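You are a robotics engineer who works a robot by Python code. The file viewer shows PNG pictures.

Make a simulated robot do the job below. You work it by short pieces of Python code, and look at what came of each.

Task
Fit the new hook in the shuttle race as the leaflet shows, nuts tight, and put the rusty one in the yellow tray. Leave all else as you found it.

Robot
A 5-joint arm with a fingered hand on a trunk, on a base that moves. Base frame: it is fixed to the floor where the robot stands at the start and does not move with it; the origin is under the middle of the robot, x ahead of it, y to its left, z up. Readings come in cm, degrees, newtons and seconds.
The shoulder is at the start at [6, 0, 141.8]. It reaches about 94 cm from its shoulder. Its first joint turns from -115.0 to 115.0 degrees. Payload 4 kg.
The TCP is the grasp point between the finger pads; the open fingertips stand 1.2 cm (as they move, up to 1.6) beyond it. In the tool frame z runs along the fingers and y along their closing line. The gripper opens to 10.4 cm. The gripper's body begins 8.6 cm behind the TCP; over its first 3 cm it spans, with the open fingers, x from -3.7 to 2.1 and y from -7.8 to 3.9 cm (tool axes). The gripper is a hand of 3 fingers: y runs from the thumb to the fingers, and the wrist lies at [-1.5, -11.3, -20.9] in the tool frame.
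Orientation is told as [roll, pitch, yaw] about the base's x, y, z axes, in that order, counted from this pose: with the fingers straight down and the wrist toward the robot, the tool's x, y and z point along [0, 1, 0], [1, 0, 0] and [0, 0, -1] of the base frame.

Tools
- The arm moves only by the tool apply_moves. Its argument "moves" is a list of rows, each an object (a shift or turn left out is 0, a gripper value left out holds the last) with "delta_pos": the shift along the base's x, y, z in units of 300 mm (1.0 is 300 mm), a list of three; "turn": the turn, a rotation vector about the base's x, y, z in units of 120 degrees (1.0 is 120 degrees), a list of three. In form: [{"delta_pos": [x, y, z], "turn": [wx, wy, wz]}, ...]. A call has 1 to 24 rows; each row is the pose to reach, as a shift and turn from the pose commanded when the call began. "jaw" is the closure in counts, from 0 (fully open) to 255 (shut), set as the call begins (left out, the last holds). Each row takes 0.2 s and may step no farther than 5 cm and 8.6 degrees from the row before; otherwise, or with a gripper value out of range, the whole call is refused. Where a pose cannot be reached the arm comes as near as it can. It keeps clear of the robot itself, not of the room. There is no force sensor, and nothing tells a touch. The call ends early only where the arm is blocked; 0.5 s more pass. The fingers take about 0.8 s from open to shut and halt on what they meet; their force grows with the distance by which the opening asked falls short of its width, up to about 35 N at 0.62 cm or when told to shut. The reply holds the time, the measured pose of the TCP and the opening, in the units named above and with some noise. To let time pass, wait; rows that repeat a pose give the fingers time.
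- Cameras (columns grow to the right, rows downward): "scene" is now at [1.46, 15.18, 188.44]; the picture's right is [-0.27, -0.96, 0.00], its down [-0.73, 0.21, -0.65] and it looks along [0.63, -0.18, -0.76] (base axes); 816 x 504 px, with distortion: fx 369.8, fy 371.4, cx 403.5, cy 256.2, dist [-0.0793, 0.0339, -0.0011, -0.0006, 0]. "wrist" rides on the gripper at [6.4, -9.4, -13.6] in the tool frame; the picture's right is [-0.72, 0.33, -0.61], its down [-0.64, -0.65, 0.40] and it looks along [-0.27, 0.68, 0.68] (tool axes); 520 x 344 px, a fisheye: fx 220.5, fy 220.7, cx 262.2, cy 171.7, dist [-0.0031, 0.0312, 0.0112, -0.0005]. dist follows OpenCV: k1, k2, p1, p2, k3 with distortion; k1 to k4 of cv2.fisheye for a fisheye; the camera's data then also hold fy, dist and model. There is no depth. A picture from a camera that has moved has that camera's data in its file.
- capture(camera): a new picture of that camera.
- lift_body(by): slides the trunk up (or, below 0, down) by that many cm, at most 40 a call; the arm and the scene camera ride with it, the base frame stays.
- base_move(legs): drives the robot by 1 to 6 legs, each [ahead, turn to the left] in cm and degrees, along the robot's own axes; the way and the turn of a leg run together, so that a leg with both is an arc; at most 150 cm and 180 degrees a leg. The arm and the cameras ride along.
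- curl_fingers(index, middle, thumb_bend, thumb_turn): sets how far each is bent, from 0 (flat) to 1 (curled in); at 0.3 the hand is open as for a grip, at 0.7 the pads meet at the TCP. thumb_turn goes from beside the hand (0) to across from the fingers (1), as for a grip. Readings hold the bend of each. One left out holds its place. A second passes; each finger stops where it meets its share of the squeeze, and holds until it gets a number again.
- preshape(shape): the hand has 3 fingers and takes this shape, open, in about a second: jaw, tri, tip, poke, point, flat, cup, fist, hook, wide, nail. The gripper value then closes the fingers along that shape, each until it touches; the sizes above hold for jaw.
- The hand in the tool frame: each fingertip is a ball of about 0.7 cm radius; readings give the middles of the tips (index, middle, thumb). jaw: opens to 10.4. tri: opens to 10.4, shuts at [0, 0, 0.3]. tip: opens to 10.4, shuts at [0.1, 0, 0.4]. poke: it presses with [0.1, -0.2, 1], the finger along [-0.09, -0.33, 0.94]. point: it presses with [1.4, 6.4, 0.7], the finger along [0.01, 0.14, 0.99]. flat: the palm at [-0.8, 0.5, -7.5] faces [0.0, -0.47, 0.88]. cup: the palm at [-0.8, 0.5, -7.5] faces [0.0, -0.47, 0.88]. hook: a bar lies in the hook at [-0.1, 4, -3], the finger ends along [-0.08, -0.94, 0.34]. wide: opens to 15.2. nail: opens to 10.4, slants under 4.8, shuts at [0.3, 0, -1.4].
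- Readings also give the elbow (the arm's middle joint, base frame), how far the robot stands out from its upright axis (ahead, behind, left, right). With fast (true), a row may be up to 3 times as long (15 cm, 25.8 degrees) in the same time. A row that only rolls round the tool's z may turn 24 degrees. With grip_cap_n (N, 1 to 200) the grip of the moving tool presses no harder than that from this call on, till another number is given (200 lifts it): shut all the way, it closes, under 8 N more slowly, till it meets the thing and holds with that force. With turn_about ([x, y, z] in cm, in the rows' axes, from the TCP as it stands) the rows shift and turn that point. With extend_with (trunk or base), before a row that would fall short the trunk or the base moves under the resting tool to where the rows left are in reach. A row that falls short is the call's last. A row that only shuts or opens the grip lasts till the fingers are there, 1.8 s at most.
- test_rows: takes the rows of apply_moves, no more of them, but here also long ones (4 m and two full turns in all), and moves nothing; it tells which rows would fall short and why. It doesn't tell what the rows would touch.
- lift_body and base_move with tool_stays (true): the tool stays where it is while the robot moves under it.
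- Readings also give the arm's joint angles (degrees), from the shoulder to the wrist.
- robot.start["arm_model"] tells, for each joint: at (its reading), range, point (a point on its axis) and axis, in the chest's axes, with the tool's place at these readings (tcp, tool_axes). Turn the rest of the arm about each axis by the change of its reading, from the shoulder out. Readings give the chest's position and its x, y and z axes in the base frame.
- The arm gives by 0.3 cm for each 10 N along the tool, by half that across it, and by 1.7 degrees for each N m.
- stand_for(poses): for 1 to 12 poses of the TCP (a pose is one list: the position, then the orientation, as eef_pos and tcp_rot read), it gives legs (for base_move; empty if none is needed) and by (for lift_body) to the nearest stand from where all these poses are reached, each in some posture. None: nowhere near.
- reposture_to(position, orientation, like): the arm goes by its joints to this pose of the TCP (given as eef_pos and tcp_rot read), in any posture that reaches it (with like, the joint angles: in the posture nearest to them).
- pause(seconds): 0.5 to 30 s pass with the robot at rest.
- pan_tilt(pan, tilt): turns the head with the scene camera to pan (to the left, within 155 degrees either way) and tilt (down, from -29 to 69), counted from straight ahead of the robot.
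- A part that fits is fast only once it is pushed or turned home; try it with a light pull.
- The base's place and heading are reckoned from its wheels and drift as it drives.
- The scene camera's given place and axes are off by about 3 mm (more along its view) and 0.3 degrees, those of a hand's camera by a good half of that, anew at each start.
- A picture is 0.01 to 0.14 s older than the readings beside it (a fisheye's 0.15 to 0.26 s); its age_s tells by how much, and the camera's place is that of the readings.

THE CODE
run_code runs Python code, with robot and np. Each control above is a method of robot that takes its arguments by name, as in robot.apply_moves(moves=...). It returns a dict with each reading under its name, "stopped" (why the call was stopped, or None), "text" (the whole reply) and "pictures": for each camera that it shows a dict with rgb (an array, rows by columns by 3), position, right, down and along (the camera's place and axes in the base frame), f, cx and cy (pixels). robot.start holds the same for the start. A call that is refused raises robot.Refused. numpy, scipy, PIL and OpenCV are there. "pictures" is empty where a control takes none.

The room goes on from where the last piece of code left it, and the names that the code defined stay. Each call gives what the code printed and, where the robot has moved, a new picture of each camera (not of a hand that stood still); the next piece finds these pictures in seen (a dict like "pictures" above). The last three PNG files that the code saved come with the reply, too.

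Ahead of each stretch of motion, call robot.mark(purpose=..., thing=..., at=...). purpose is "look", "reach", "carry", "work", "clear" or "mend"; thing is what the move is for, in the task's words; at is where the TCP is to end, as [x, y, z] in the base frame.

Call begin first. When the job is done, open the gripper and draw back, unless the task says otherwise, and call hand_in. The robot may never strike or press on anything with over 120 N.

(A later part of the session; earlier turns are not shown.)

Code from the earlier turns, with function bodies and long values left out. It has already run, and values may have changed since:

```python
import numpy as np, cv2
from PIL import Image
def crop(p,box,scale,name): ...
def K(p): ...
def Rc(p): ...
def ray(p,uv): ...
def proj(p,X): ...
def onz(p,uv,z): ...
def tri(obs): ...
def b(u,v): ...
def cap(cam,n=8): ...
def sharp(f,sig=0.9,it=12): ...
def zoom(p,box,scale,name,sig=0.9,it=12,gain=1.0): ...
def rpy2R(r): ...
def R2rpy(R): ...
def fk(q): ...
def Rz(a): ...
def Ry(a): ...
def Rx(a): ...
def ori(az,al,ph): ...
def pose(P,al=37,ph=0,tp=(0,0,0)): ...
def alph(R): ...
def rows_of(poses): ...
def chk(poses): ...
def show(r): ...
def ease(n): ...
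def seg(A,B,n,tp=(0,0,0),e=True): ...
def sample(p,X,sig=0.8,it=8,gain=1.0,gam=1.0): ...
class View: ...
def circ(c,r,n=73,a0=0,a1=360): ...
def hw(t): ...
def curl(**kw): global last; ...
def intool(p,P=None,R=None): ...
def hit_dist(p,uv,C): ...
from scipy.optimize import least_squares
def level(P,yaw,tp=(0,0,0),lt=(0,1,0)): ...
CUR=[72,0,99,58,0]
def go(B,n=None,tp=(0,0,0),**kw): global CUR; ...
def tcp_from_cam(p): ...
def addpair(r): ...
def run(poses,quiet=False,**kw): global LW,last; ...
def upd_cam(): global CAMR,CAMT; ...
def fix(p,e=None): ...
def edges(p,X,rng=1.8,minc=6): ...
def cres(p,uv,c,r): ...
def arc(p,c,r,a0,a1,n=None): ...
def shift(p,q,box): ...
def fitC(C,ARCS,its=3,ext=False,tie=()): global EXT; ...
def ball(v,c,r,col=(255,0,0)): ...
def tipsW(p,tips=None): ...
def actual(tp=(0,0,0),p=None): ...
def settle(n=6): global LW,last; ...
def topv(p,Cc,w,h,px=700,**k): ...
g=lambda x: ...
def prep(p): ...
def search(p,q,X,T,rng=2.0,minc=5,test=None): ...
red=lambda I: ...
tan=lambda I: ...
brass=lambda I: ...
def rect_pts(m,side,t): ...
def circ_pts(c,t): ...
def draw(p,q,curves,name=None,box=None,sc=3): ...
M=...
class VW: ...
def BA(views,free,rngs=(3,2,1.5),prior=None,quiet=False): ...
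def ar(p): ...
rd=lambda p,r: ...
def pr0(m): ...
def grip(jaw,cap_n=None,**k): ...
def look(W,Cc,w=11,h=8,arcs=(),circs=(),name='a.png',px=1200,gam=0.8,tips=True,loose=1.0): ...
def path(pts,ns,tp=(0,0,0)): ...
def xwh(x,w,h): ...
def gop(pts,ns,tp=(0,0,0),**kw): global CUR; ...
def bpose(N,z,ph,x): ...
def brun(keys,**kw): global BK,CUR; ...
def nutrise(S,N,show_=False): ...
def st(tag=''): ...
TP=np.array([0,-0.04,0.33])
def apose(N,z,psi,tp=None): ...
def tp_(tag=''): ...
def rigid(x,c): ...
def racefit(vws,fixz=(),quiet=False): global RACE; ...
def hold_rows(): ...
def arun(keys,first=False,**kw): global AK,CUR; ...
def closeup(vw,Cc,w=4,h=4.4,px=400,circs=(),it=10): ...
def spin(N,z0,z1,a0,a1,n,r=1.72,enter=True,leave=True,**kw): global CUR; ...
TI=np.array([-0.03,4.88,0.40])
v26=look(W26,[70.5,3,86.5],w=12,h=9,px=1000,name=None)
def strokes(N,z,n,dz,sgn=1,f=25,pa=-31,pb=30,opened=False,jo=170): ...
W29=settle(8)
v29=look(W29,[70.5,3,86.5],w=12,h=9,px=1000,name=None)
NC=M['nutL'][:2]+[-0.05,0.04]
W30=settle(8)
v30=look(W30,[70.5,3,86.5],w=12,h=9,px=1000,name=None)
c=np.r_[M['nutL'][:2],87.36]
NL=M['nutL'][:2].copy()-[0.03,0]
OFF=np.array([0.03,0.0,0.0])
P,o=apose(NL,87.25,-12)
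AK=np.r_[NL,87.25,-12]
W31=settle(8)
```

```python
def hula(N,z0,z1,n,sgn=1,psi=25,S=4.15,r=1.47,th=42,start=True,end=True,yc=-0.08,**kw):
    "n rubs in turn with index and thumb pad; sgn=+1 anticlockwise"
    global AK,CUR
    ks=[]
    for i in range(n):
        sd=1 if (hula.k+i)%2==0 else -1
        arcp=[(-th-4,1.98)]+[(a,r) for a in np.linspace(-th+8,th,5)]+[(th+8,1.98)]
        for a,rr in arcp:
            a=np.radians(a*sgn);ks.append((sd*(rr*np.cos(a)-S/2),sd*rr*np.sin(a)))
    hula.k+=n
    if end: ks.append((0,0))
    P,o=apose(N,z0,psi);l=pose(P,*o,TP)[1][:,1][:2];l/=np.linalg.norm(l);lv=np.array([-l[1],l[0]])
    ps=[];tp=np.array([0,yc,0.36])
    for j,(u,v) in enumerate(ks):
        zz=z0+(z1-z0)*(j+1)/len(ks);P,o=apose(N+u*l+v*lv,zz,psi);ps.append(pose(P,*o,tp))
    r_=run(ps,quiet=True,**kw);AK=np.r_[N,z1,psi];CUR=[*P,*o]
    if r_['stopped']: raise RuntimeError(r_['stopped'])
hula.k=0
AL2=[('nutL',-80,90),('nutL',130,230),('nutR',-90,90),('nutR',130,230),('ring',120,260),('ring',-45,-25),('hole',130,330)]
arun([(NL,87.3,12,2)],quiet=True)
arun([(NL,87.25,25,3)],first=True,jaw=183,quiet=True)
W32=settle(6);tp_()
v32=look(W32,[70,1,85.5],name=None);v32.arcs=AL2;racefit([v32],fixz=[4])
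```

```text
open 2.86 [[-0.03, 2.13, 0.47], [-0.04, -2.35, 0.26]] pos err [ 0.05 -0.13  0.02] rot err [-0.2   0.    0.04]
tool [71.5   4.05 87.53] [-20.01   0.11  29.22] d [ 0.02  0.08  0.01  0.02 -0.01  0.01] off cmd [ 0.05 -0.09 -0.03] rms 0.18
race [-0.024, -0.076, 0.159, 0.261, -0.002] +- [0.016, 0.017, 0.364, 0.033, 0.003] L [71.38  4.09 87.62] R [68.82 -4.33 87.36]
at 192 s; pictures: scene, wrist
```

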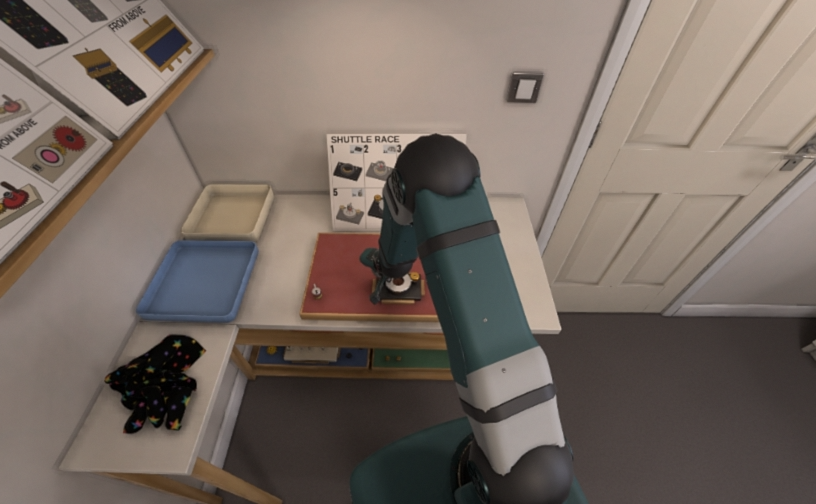

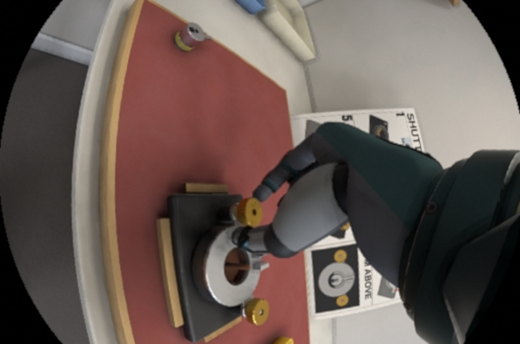

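```python
def hula(N,z0,z1,n,sgn=1,psi=25,yi=2.17,yt=-2.3,ri=1.27,rt=1.55,th=45,end=True,**kw):
    "n rubs in turn with index and thumb pad; sgn=+1 anticlockwise"
    global AK,CUR
    ks=[]
    for i in range(n):
        sd=1 if (hula.k+i)%2==0 else -1
        r,y=(ri,yi) if sd>0 else (rt,yt)
        arcp=[(-th-3,r+0.55)]+[(a,r) for a in np.linspace(-th+8,th,5)]+[(th+8,r+0.55)]
        for a,rr in arcp:
            a=np.radians(a*sgn);ks.append((sd*rr*np.cos(a)-y,sd*rr*np.sin(a)))
    hula.k+=n
    if end: ks+=[(0.1,ks[-1][1]*0.3),(0.04,0)]
    P,o=apose(N,z0,psi);l=pose(P,*o,TP)[1][:,1][:2];l/=np.linalg.norm(l);lv=np.array([-l[1],l[0]])
    ps=[];tp=np.array([0,0,0.35])
    for j,(u,v) in enumerate(ks):
        zz=z0+(z1-z0)*(j+1)/len(ks);P,o=apose(N+u*l+v*lv,zz,psi);ps.append(pose(P,*o,tp))
    r_=run(ps,quiet=True,**kw);AK=np.r_[N,z1,psi];CUR=[*P,*o]
    if r_['stopped']: raise RuntimeError(r_['stopped'])
hula.k=0
NL=M['nutL'][:2].copy();OFF=np.array([0.04,-0.03,-0.01])
hula(NL,87.27,87.33,3,end=False);hula(NL,87.33,87.4,3)
W33=settle(6);tp_()
v33=look(W33,[70,1,85.5],name=None);v33.arcs=AL2;racefit([v33],fixz=[4])
c=np.r_[M['nutL'][:2],87.36]
Image.fromarray(np.hstack([closeup(v,c-[0,0,.8],px=500,circs=[circ(c,.3)]) for v in(v32,v33)])).save('a.png')
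```

```text
open 2.89 [[-0.05, 2.13, 0.37], [-0.05, -2.31, 0.31]] pos err [ 0.04 -0.08  0.12] rot err [-0.07 -0.04  0.02]
tool [71.31  4.22 87.74] [-20.    -0.01  29.32] d [-0.04  0.1  -0.08  0.02 -0.03 -0.01] off cmd [-0.   -0.02  0.  ] rms 0.2
race [0.102, -0.04, 0.283, 0.308, -0.003] +- [0.017, 0.018, 0.347, 0.032, 0.003] L [71.5   4.13 87.67] R [68.95 -4.3  87.36]
at 203 s; pictures: scene, wrist, a.png
```

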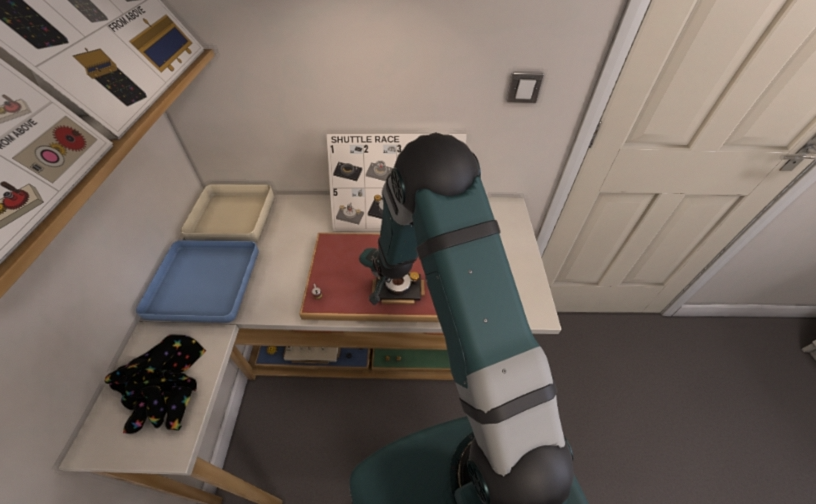

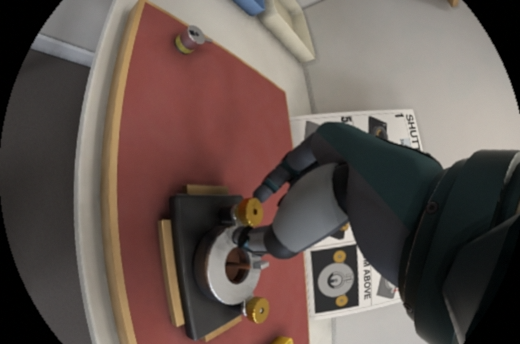

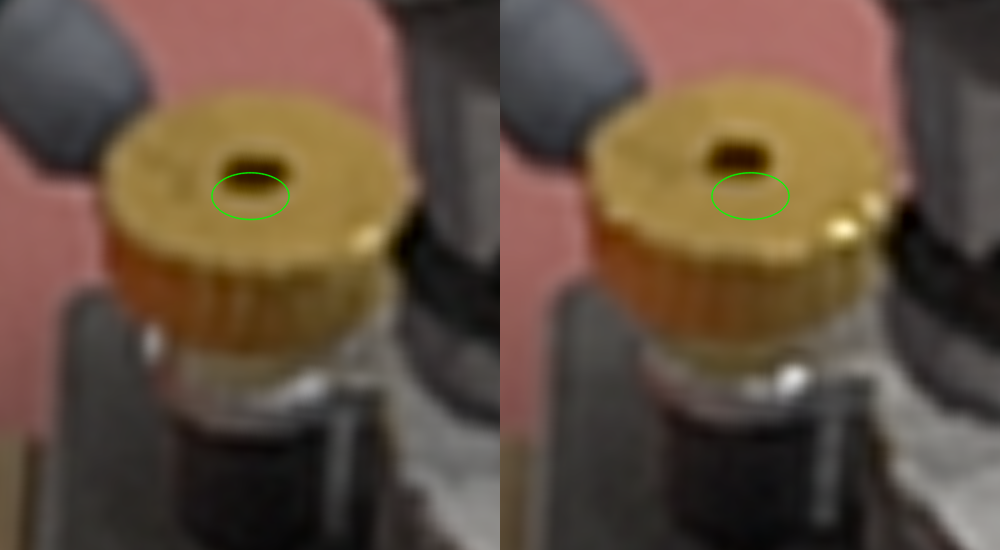

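```python
NL=M['nutL'][:2].copy();TP=np.array([0,-0.1,0.33]);OFF=np.array([0.02,-0.03,0.0])
arun([(NL,87.3,25,1)],quiet=True)
arun([(NL,87.75,25,3)],first=True,jaw=255,grip_cap_n=9,quiet=True);tp_()
W34=settle(6);tp_()
v34=look(W34,[70.5,2,86],w=12,h=9,px=1200,circs=['nutL','nutR','ring'])
```

```text
open 1.8 [[0.14, 1.46, 0.49], [-0.09, -1.8, 0.23]] pos err [ 0.09 -0.13  0.09] rot err [-0.08 -0.05 -0.  ]
 open 1.8 [[0.14, 1.46, 0.49], [-0.09, -1.8, 0.23]] pos err [ 0.09 -0.12  0.07] rot err [-0.08 -0.05 -0.1 ]
tool [71.52  4.25 88.04] [-19.97  -0.    29.31] d [-0.01 -0.01 -0.02  0.03 -0.01  0.  ] off cmd [ 0.01 -0.05 -0.02] rms 0.2
at 205 s; pictures: scene, wrist, a.png
```

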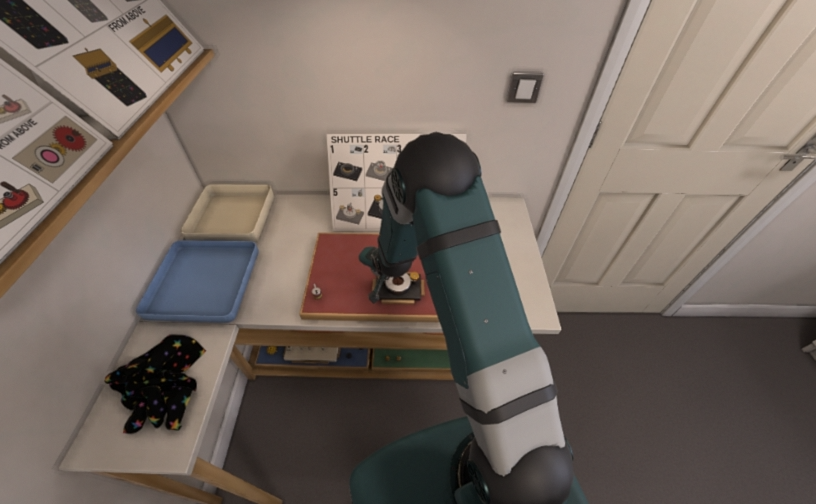

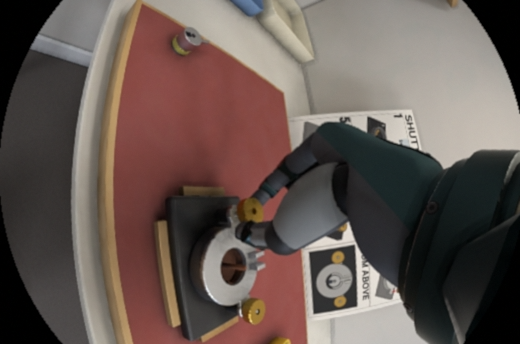

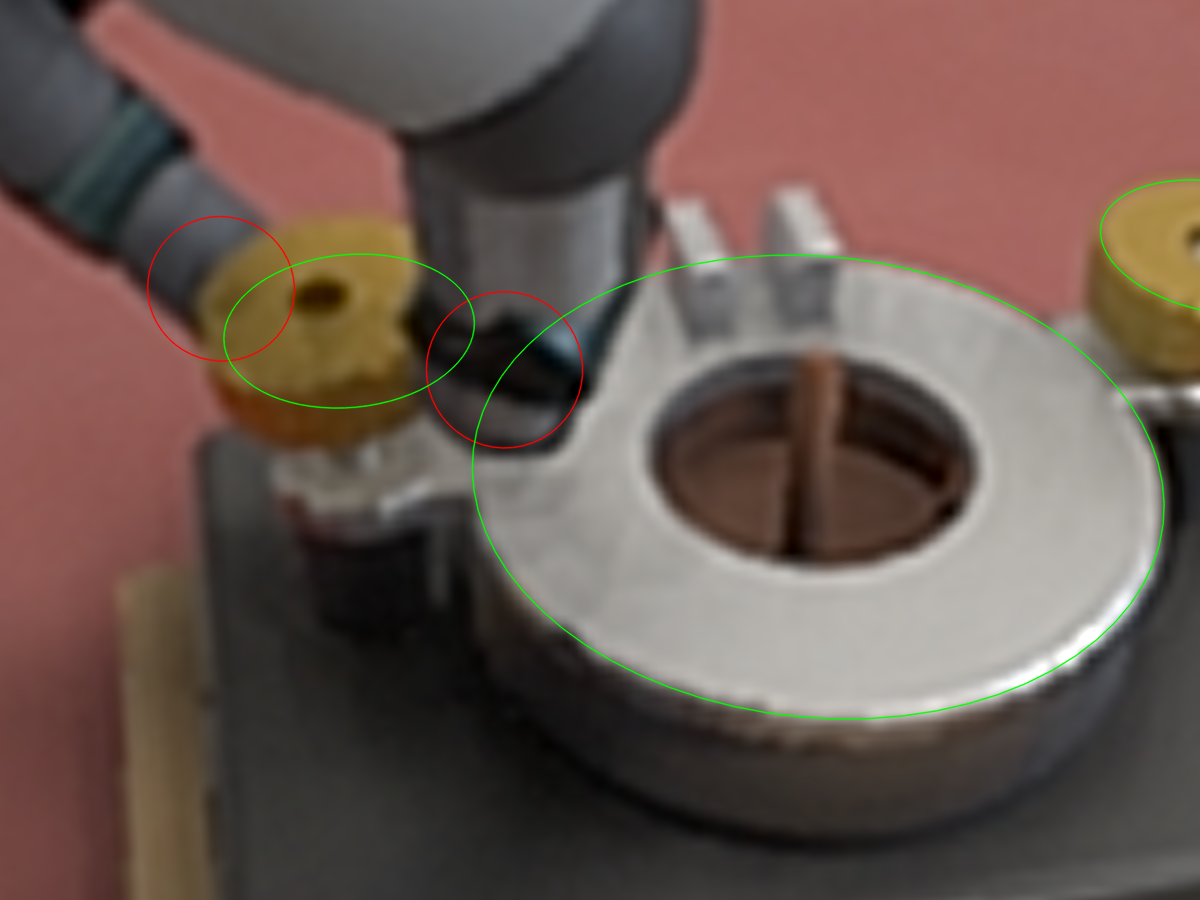

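```python
robot.mark(purpose='carry',thing='left nut',at=[*NL,89.8])
arun([(NL,89.8,25,4)],quiet=True)
W35=settle(8);tp_()
v35=look(W35,[*NL,87.8],w=7,h=6.5,px=1100,arcs=AL2[2:],name=None)
P35,R35=v35.tool();print(P35+R35@TP)
v=v35.v;c=np.r_[(P35+R35@TP)[:2],90.15];v.line(circ(c,1.17)).dot([c]).dot([[*NL,z] for z in(86,86.5,87,87.5)],(255,255,0)).save('a.png')
```

```text
open 1.8 [[0.14, 1.46, 0.49], [0.06, -1.76, 0.33]] pos err [-0.05 -0.05  0.1 ] rot err [-0.08 -0.05 -0.1 ]
tool [71.46  4.29 90.16] [-19.97   0.01  29.33] d [ 0.01  0.02 -0.05 -0.02  0.01  0.06] off cmd [-0.05 -0.02  0.05] rms 0.22
[71.43  4.14 89.85]
at 207 s; pictures: scene, wrist, a.png
```

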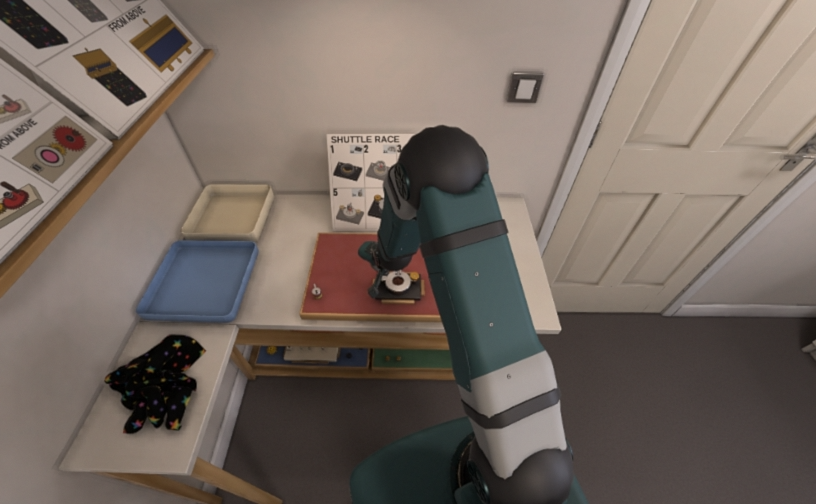

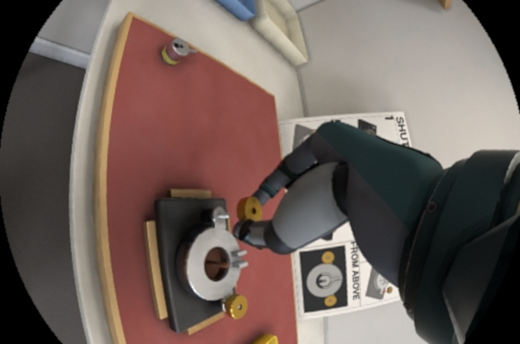

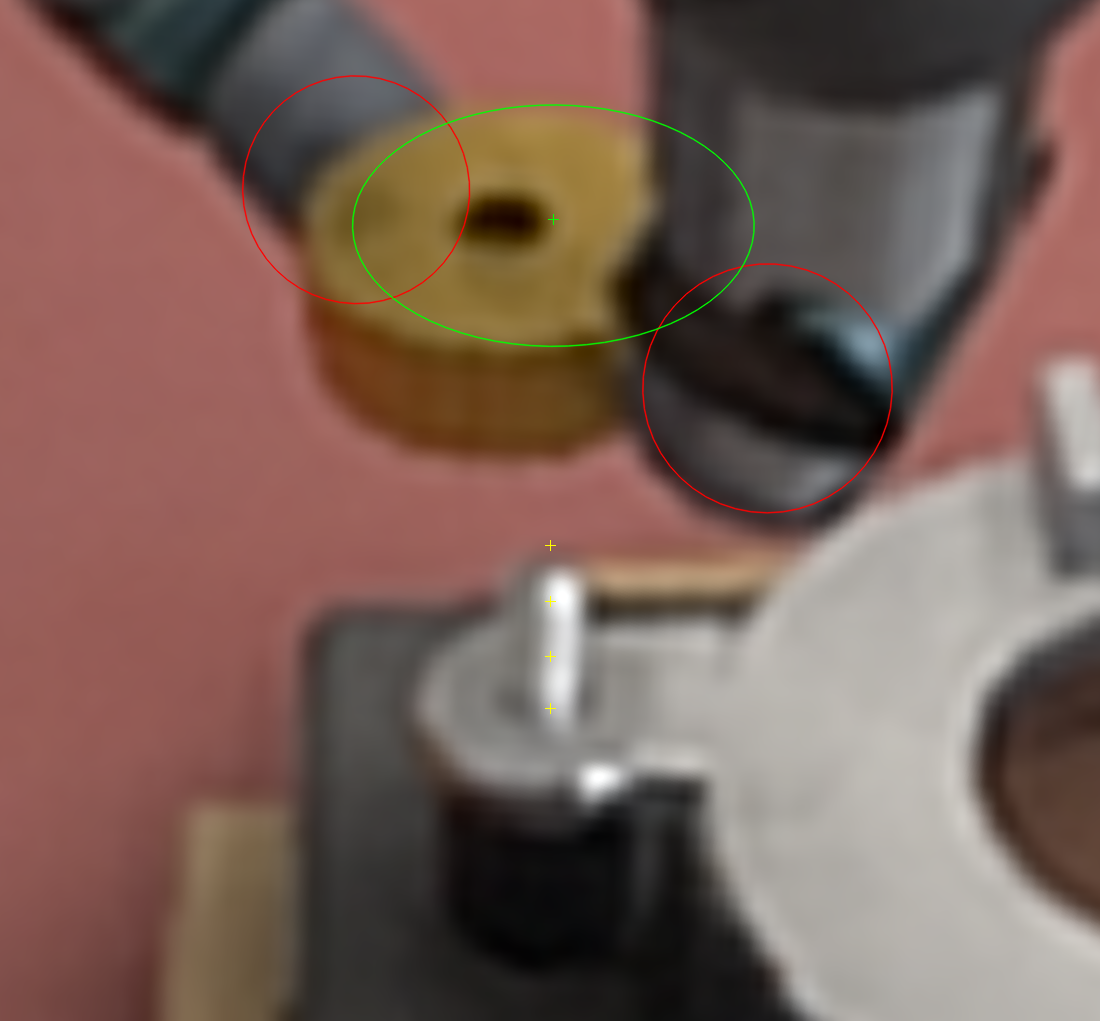

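```python
PL=np.array([70.5,13.0]);robot.mark(purpose='carry',thing='left nut',at=[*PL,83.7])
P,o=apose(PL,83.72,25)
r=gop([[*(P+[0.2,-2.5,5]),*o],[*(P+[0,0,1.2]),*o],[*P,*o]],[4,3,3],tp=TP);AK=np.r_[PL,83.72,25]
W36=settle(6);tp_()
v36=look(W36,[*PL,83.5],w=6,h=5,px=900,name=None)
print(shift(W35,W36,(238,198,262,222)))
v36.v.line(circ([*PL,82.7],0.6),(255,255,0)).save('a.png')
```

```text
t 209.5 stopped None pos [70.35, 13.16, 84.06] rot [-20.0, -0.1, 38.5] open 1.81 tips [[0.14, 1.46, 0.49], [-0.83, -0.3, -5.93], [0.06, -1.76, 0.33]] bend [0.64, 1.0, 0.62, 1.0] q [-14.1, 53.3, 0.0, 110.0, 0.0, -24.7, -31.2]
  cmd [70.49 13.18 84.03] [-19.91  -0.    38.47] err [-0.14 -0.02  0.03] [-0.01 -0.14  0.03]
  by camera [70.4  13.04 83.96] err [-0.08 -0.14 -0.07] [-0.03 -0.17  0.09]
 open 1.81 [[0.14, 1.46, 0.49], [0.06, -1.76, 0.33]] pos err [-0.15 -0.02  0.04] rot err [ 0.05 -0.21  0.13]
tool [70.49 13.08 84.03] [-20.02  -0.15  38.58] d [ 0.12 -0.02  0.   -0.01  0.02 -0.  ] off cmd [ 0.  -0.1 -0. ] rms 0.17
[-0.22  0.39]
at 210 s; pictures: scene, wrist, a.png
```

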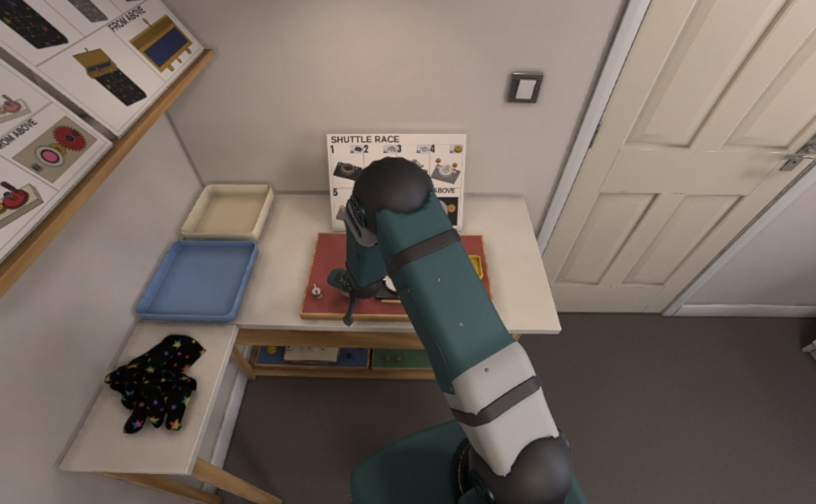

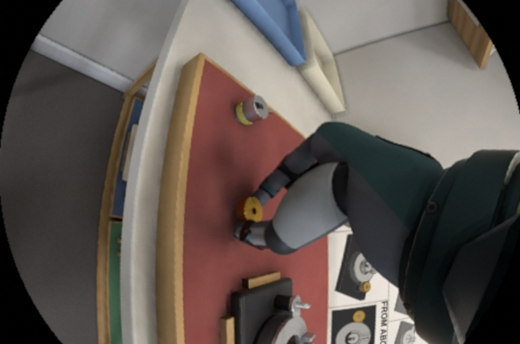

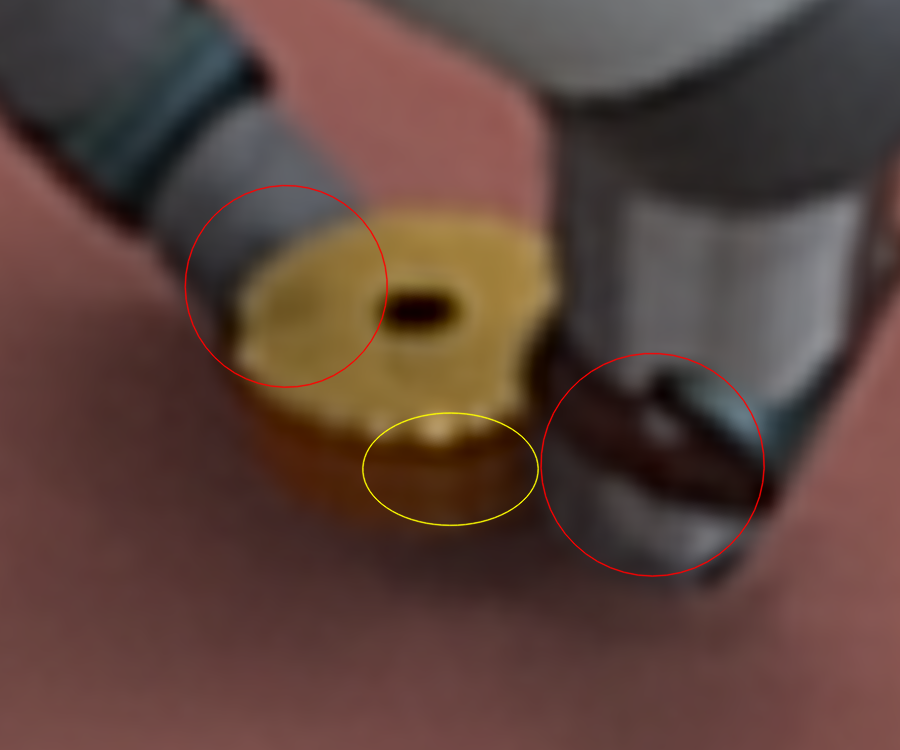

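```python
arun([(PL,83.62,25,1)],quiet=True);tp_()
robot.mark(purpose='clear',thing='left nut',at=[*PL,90])
r=grip(165,quiet=True)
W37=settle(6);tp_()
v37=look(W37,[*PL,83.5],w=6,h=5,px=900,name=None)
def fitcirc(vw,c,r,arcs,fitz=False,fitr=False,show_=True):
    c=np.array(c,float);q=vw.cam()
    for rng in(4,2,1.5):
        az=np.degrees(np.arctan2(c[1]-q['position'][1],c[0]-q['position'][0]))
        t=np.concatenate([az+np.linspace(a,b_,max(5,int(abs(b_-a)*r/10))) for a,b_ in arcs])
        X,T=circ_pts(np.r_[c,r],t);i,uv,n=search(vw.p,q,X,T,rng);t=t[i]
        def f(x):
            cc=np.r_[x[:2],x[2] if fitz else c[2],x[3] if fitr else r]
            return np.r_[((np.atleast_2d(proj(q,circ_pts(cc,t)[0]))-uv)*n).sum(1),1e-3*(x[2]-c[2]),1e-3*(x[3]-r)]
        o=least_squares(f,np.r_[c,r],loss='cauchy',f_scale=0.35);c=np.r_[o.x[:2],o.x[2] if fitz else c[2]];r=o.x[3] if fitr else r
    if show_: print('circle',c.round(3),round(r,3),'n',len(t),'med res',np.median(np.abs(o.fun)).round(2))
    return c
c=fitcirc(v37,[70.55,13.2,83.97],1.17,[(-80,90),(130,230)]);fitcirc(v37,c,1.17,[(-80,90),(130,230)],fitz=True);NUTL_PARK=c
v37.v.line(circ(c,1.17)).line(circ([*c[:2],82.7],0.6),(255,255,0)).save('a.png')
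```

```text
open 1.81 [[0.14, 1.46, 0.49], [0.02, -1.73, 0.3]] pos err [-0.15 -0.01  0.12] rot err [ 0.05 -0.21  0.13]
 open 3.42 [[0.04, 2.56, 0.41], [-0.06, -2.84, 0.34]] pos err [0.07 0.04 0.13] rot err [-0.15 -0.12  0.03]
tool [70.49 13.12 84.  ] [-20.09  -0.06  38.5 ] d [ 0.03 -0.05 -0.09 -0.03 -0.   -0.01] off cmd [ 0.01 -0.06  0.07] rms 0.21
circle [70.58 13.32 83.97] 1.17 n 30 med res 0.12
circle [70.5  13.33 84.03] 1.17 n 30 med res 0.1
at 212 s; pictures: scene, wrist, a.png
```

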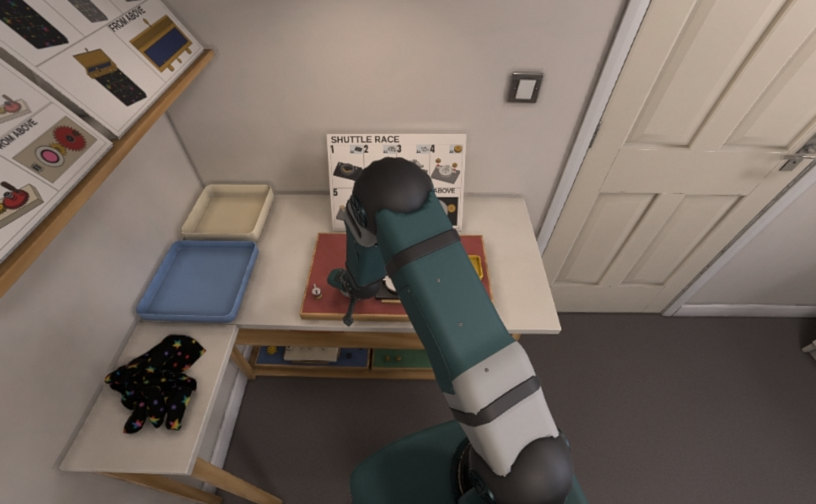

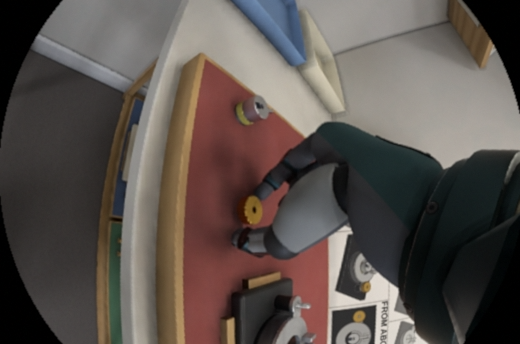

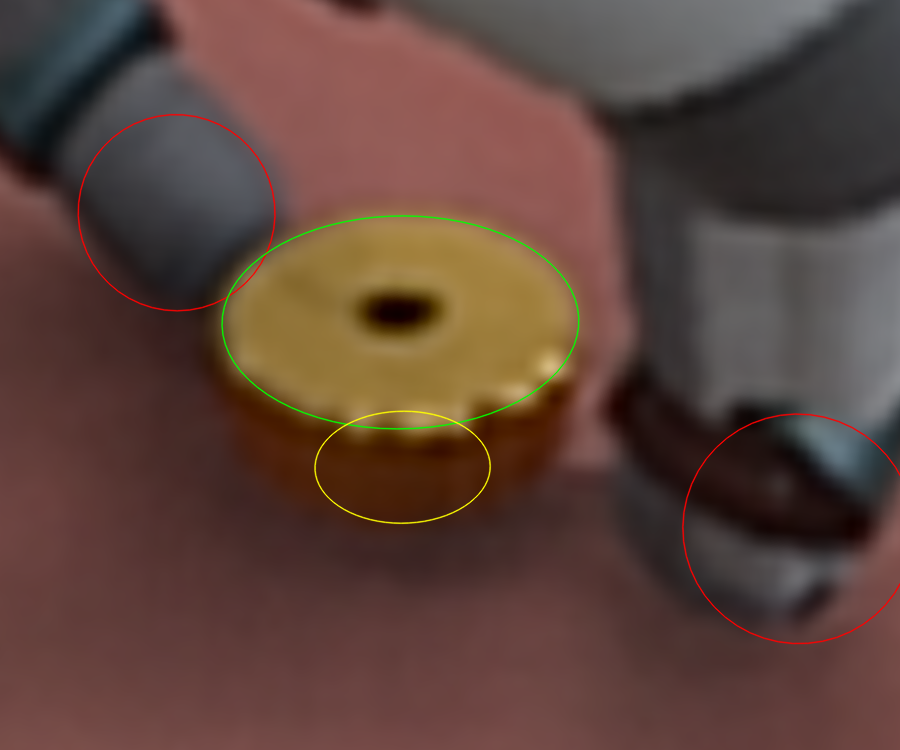

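```python
NR=M['nutR'][:2].copy();OFF=np.array([0.03,0.0,0.0]);TP=np.array([0,0.0,0.33])
robot.mark(purpose='reach',thing='right nut',at=[*NR,87.1])
P,o=apose(NR,87.1,-28);P1,o1=apose(PL,88,25)
r=gop([[*P1,*o1],[*(P+[0,0.5,3]),*o],[*P,*o]],[3,10,4],tp=TP);AK=np.r_[NR,87.1,-28]
W38=settle(6);tp_()
v38=look(W38,[69,-3,86.5],w=10,h=7.5,px=1000,name=None)
v38.arcs=[('nutR',-70,170),('ring',100,200),('ring',30,70),('hole',0,360)];racefit([v38],fixz=[3,4])
v38.v.line(circ(M['nutR'][:3],1.17)).line(circ(M['ring'][:3],3.41)).save('a.png')
```

```text
t 217.3 stopped None pos [68.79, -4.33, 87.41] rot [20.1, -0.2, -32.5] open 3.5 tips [[-0.06, 2.59, 0.6], [-0.98, -0.4, -4.66], [0.0, -2.76, 0.35]] bend [0.55, 0.93, 0.56, 1.0] q [8.1, 47.0, 0.0, 120.2, 0.0, -28.7, 31.2]
  cmd [68.86 -4.39 87.41] [ 20.09   0.   -32.63] err [-0.07  0.06  0.  ] [-0.1  -0.17  0.13]
  by camera [68.84 -4.44 87.39] err [-0.02 -0.05 -0.02] [-0.11 -0.13  0.13]
 open 3.5 [[-0.06, 2.59, 0.6], [0.0, -2.76, 0.35]] pos err [-0.07  0.06  0.03] rot err [-0.1  -0.17  0.13]
tool [68.92 -4.26 87.43] [ 20.13  -0.17 -32.53] d [ 0.11  0.13 -0.    0.05  0.   -0.03] off cmd [0.06 0.13 0.02] rms 0.15
race [0.118, 0.003, -0.188, 0.308, -0.003] +- [0.015, 0.018, 0.295, 0.003, 0.003] L [71.55  4.16 87.67] R [68.93 -4.25 87.36]
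at 218 s; pictures: scene, wrist, a.png
```

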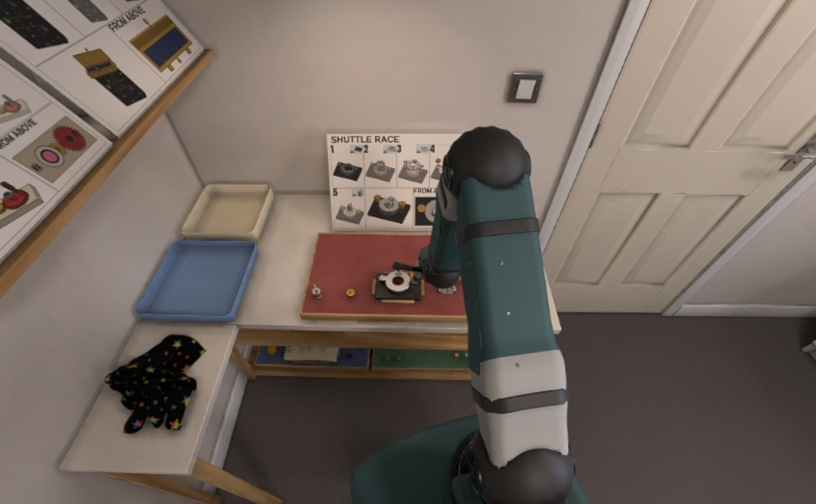

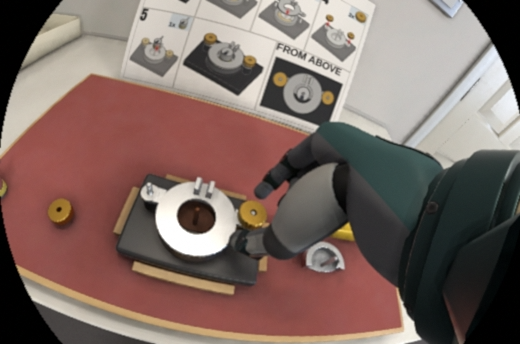

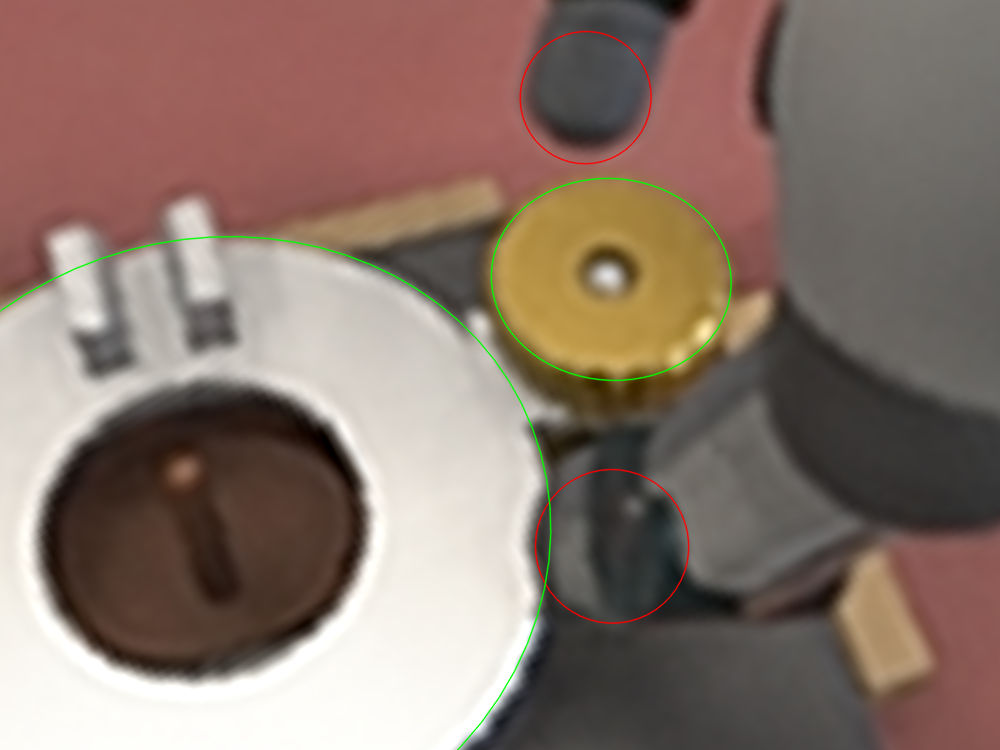

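```python
NR=M['nutR'][:2].copy();OFF=np.array([0.04,0.03,0.0])
robot.mark(purpose='work',thing='right nut',at=[*NR,87.1])
arun([(NR,87.12,28,11)],first=True,jaw=255,grip_cap_n=25,quiet=True);tp_()
arun([(NR,87.13,8,3)],first=True,jaw=183,quiet=True);tp_()
W39=settle(6)
AR=[('nutR',-70,90),('nutR',130,230),('ring',120,200),('ring',-20,-10),('ring',25,60),('hole',0,360)]
v39=look(W39,[69,-3,86.5],w=10,h=7.5,px=1000,name=None);v39.arcs=AR;racefit([v39],fixz=[3])
NR=M['nutR'][:2].copy();hula.k=0
hula(NR,87.13,87.18,3,psi=8,end=False);hula(NR,87.18,87.23,3,psi=8)
W40=settle(6)
v40=look(W40,[69,-3,86.5],w=10,h=7.5,px=1000,name=None);v40.arcs=AR;racefit([v40],fixz=[3])
c=np.r_[M['nutR'][:2],87.36]
Image.fromarray(np.hstack([closeup(v,c-[0,0,.8],px=500,circs=[circ(c,.3)]) for v in(v39,v40)])).save('a.png')
```

```text
open 1.86 [[-0.05, 1.38, 0.36], [0.09, -1.67, 0.15]] pos err [ 0.11 -0.05 -0.13] rot err [-0.02 -0.12  0.02]
 open 3.14 [[-0.02, 2.21, 0.38], [-0.03, -2.23, 0.2]] pos err [-0.1   0.01 -0.05] rot err [ 0.12  0.01 -0.08]
tool [68.89 -4.21 87.44] [-6.71 -0.01  3.38] d [ 0.1   0.08  0.1   0.02 -0.02  0.01] off cmd [ 0.    0.03 -0.02] rms 0.13
race [0.13, -0.011, 0.38, 0.308, -0.067] +- [0.016, 0.017, 0.581, 0.003, 0.047] L [71.52  4.16 87.67] R [68.99 -4.27 87.29]
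tool [69.07 -4.16 87.64] [-6.74 -0.3   3.35] d [ 0.02  0.03 -0.   -0.01 -0.01  0.04] off cmd [0.09 0.09 0.06] rms 0.13
race [0.076, -0.121, 0.806, 0.308, -0.021] +- [0.016, 0.017, 0.705, 0.003, 0.054] L [71.43  4.07 87.67] R [68.97 -4.38 87.34]
at 234 s; pictures: scene, wrist, a.png
```

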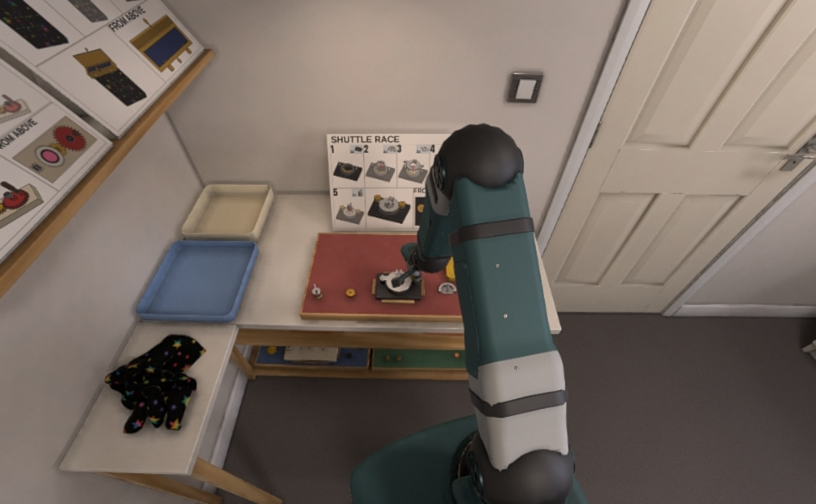

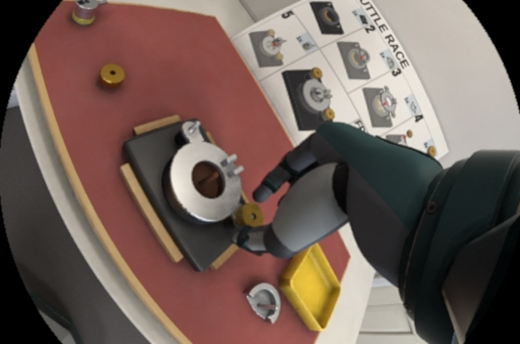

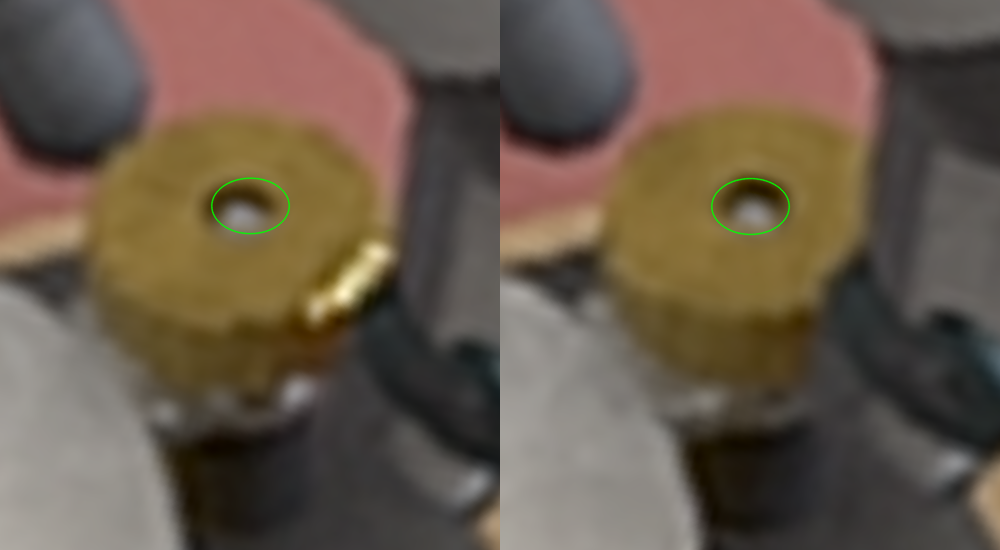

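```python
NR=M['nutR'][:2].copy();OFF=np.array([0.04,0.03,0.03]);TI=np.array([-0.03,4.82,0.38])
r=gop([[*(np.r_[NR+[2.2,0],87.12]-OFF),37,0]],[5],tp=TI,jaw=50,quiet=True)
NC=NR+[-0.02,0.06]
r=spin(NC,87.12,87.18,0,376,23,r=1.40,leave=False,quiet=True)
r=spin(NC,87.18,87.26,376,720,22,r=1.40,enter=False,quiet=True)
W41=settle(6)
v41=look(W41,[69,-3,86.5],w=10,h=7.5,px=1000,name=None);v41.arcs=[('nutR',-70,230),('ring',100,200),('ring',25,60),('hole',0,360)];racefit([v41],fixz=[3])
c=np.r_[M['nutR'][:2],87.36]
Image.fromarray(np.hstack([closeup(v,c-[0,0,.8],px=500,circs=[circ(c,.3)]) for v in(v40,v41)])).save('a.png')
```

```text
tool [66.52 -3.77 87.68] [-0.03 -0.09 -6.  ] d [ 0.08  0.14 -0.08  0.01 -0.01  0.02] off cmd [0.   0.04 0.07] rms 0.16
race [0.086, -0.128, 0.339, 0.308, 0.107] +- [0.017, 0.017, 0.596, 0.003, 0.045] L [71.48  4.05 87.67] R [68.94 -4.38 87.47]
at 246 s; pictures: scene, wrist, a.png
```

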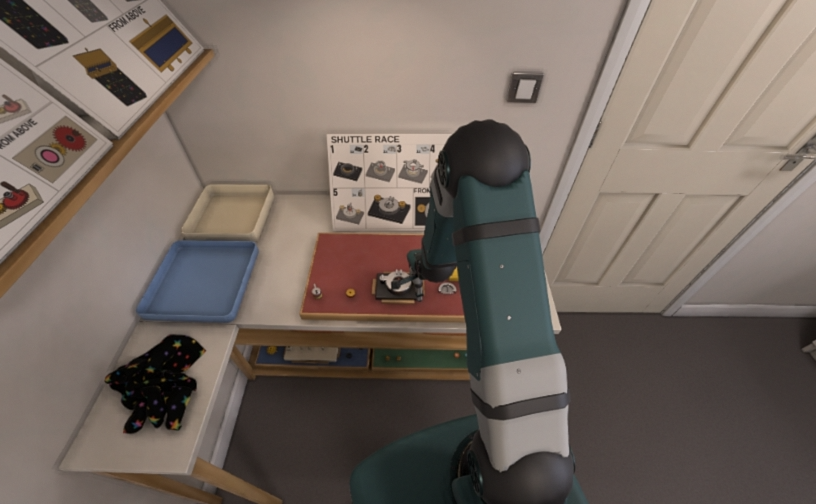

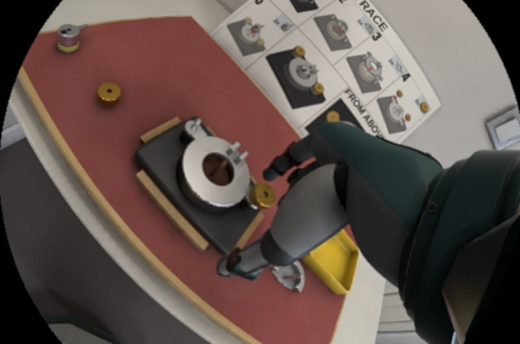

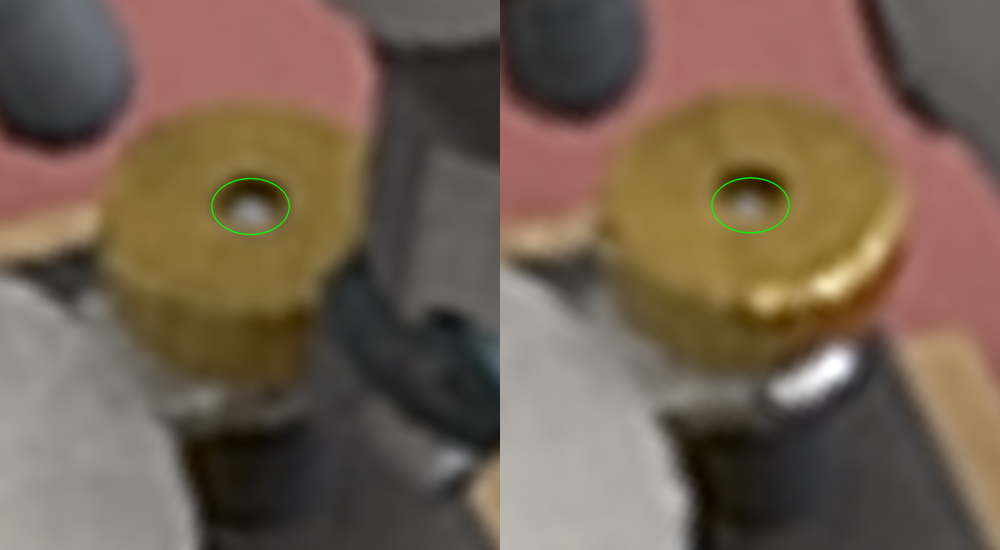

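```python
r=spin(NC,87.24,87.3,0,376,23,r=1.40,leave=False,quiet=True)
r=spin(NC,87.3,87.37,376,720,22,r=1.40,enter=False,quiet=True)
W42=settle(6)
v42=look(W42,[69,-3,86.5],w=10,h=7.5,px=1000,name=None);v42.arcs=v41.arcs;racefit([v42],fixz=[3])
c=np.r_[M['nutR'][:2],87.36]
Image.fromarray(np.hstack([closeup(v,c-[0,0,.8],px=500,circs=[circ(c,.3)]) for v in(v41,v42)])).save('a.png')
```

```text
tool [66.56 -3.79 87.69] [ 0.07  0.02 -6.21] d [ 0.1   0.07 -0.    0.02 -0.02  0.04] off cmd [ 0.04  0.02 -0.03] rms 0.15
race [0.08, -0.123, 0.078, 0.308, 0.194] +- [0.016, 0.016, 0.616, 0.003, 0.049] L [71.49  4.04 87.67] R [68.91 -4.38 87.55]
at 257 s; pictures: scene, wrist, a.png
```

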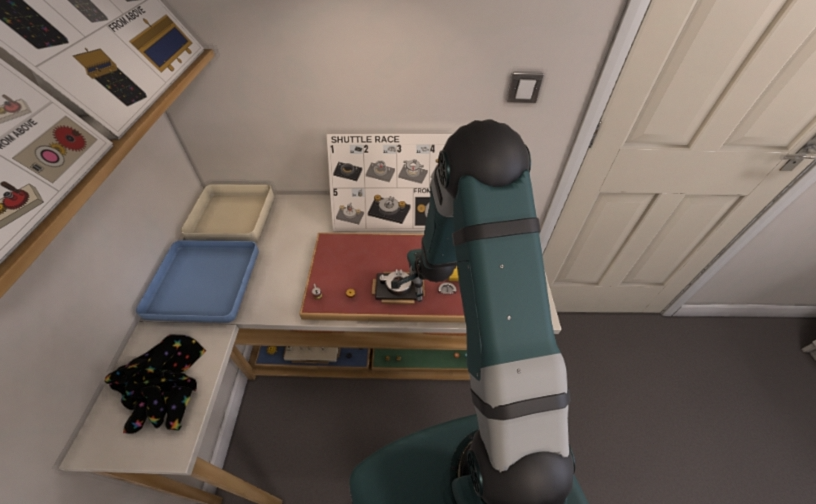

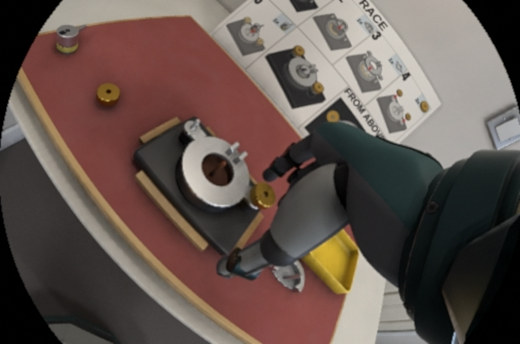

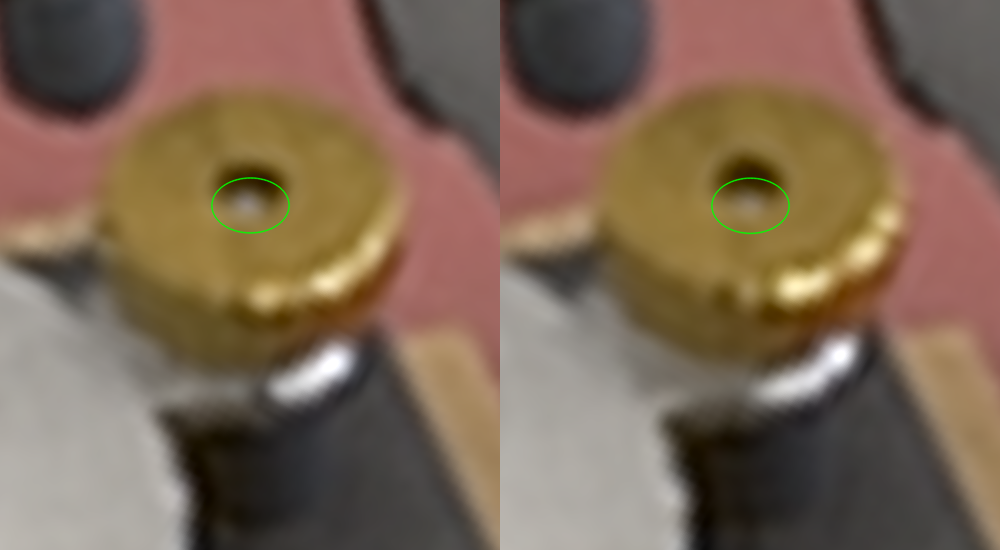

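```python
r=spin(NC,87.3,87.34,0,376,23,r=1.40,leave=False,quiet=True)
r=spin(NC,87.34,87.38,376,736,22,r=1.40,enter=False,leave=False,quiet=True)
r=spin(NC,87.38,87.42,736,1080,21,r=1.40,enter=False,quiet=True)
W43=settle(6)
v43=look(W43,[69,-3,86.5],w=10,h=7.5,px=1000,name=None);v43.arcs=v41.arcs;racefit([v43],fixz=[3])
c=np.r_[M['nutR'][:2],87.36]
Image.fromarray(np.hstack([closeup(v,c-[0,0,.8],px=500,circs=[circ(c,.3)]) for v in(v42,v43)])).save('a.png')
```

```text
tool [66.58 -3.8  87.87] [ 0.05 -0.02 -6.09] d [ 0.1   0.05 -0.04 -0.   -0.    0.01] off cmd [0.07 0.02 0.1 ] rms 0.14
race [0.128, 0.039, 0.649, 0.308, 0.197] +- [0.017, 0.017, 0.623, 0.003, 0.048] L [71.5   4.22 87.67] R [69.01 -4.22 87.56]
at 273 s; pictures: scene, wrist, a.png
```

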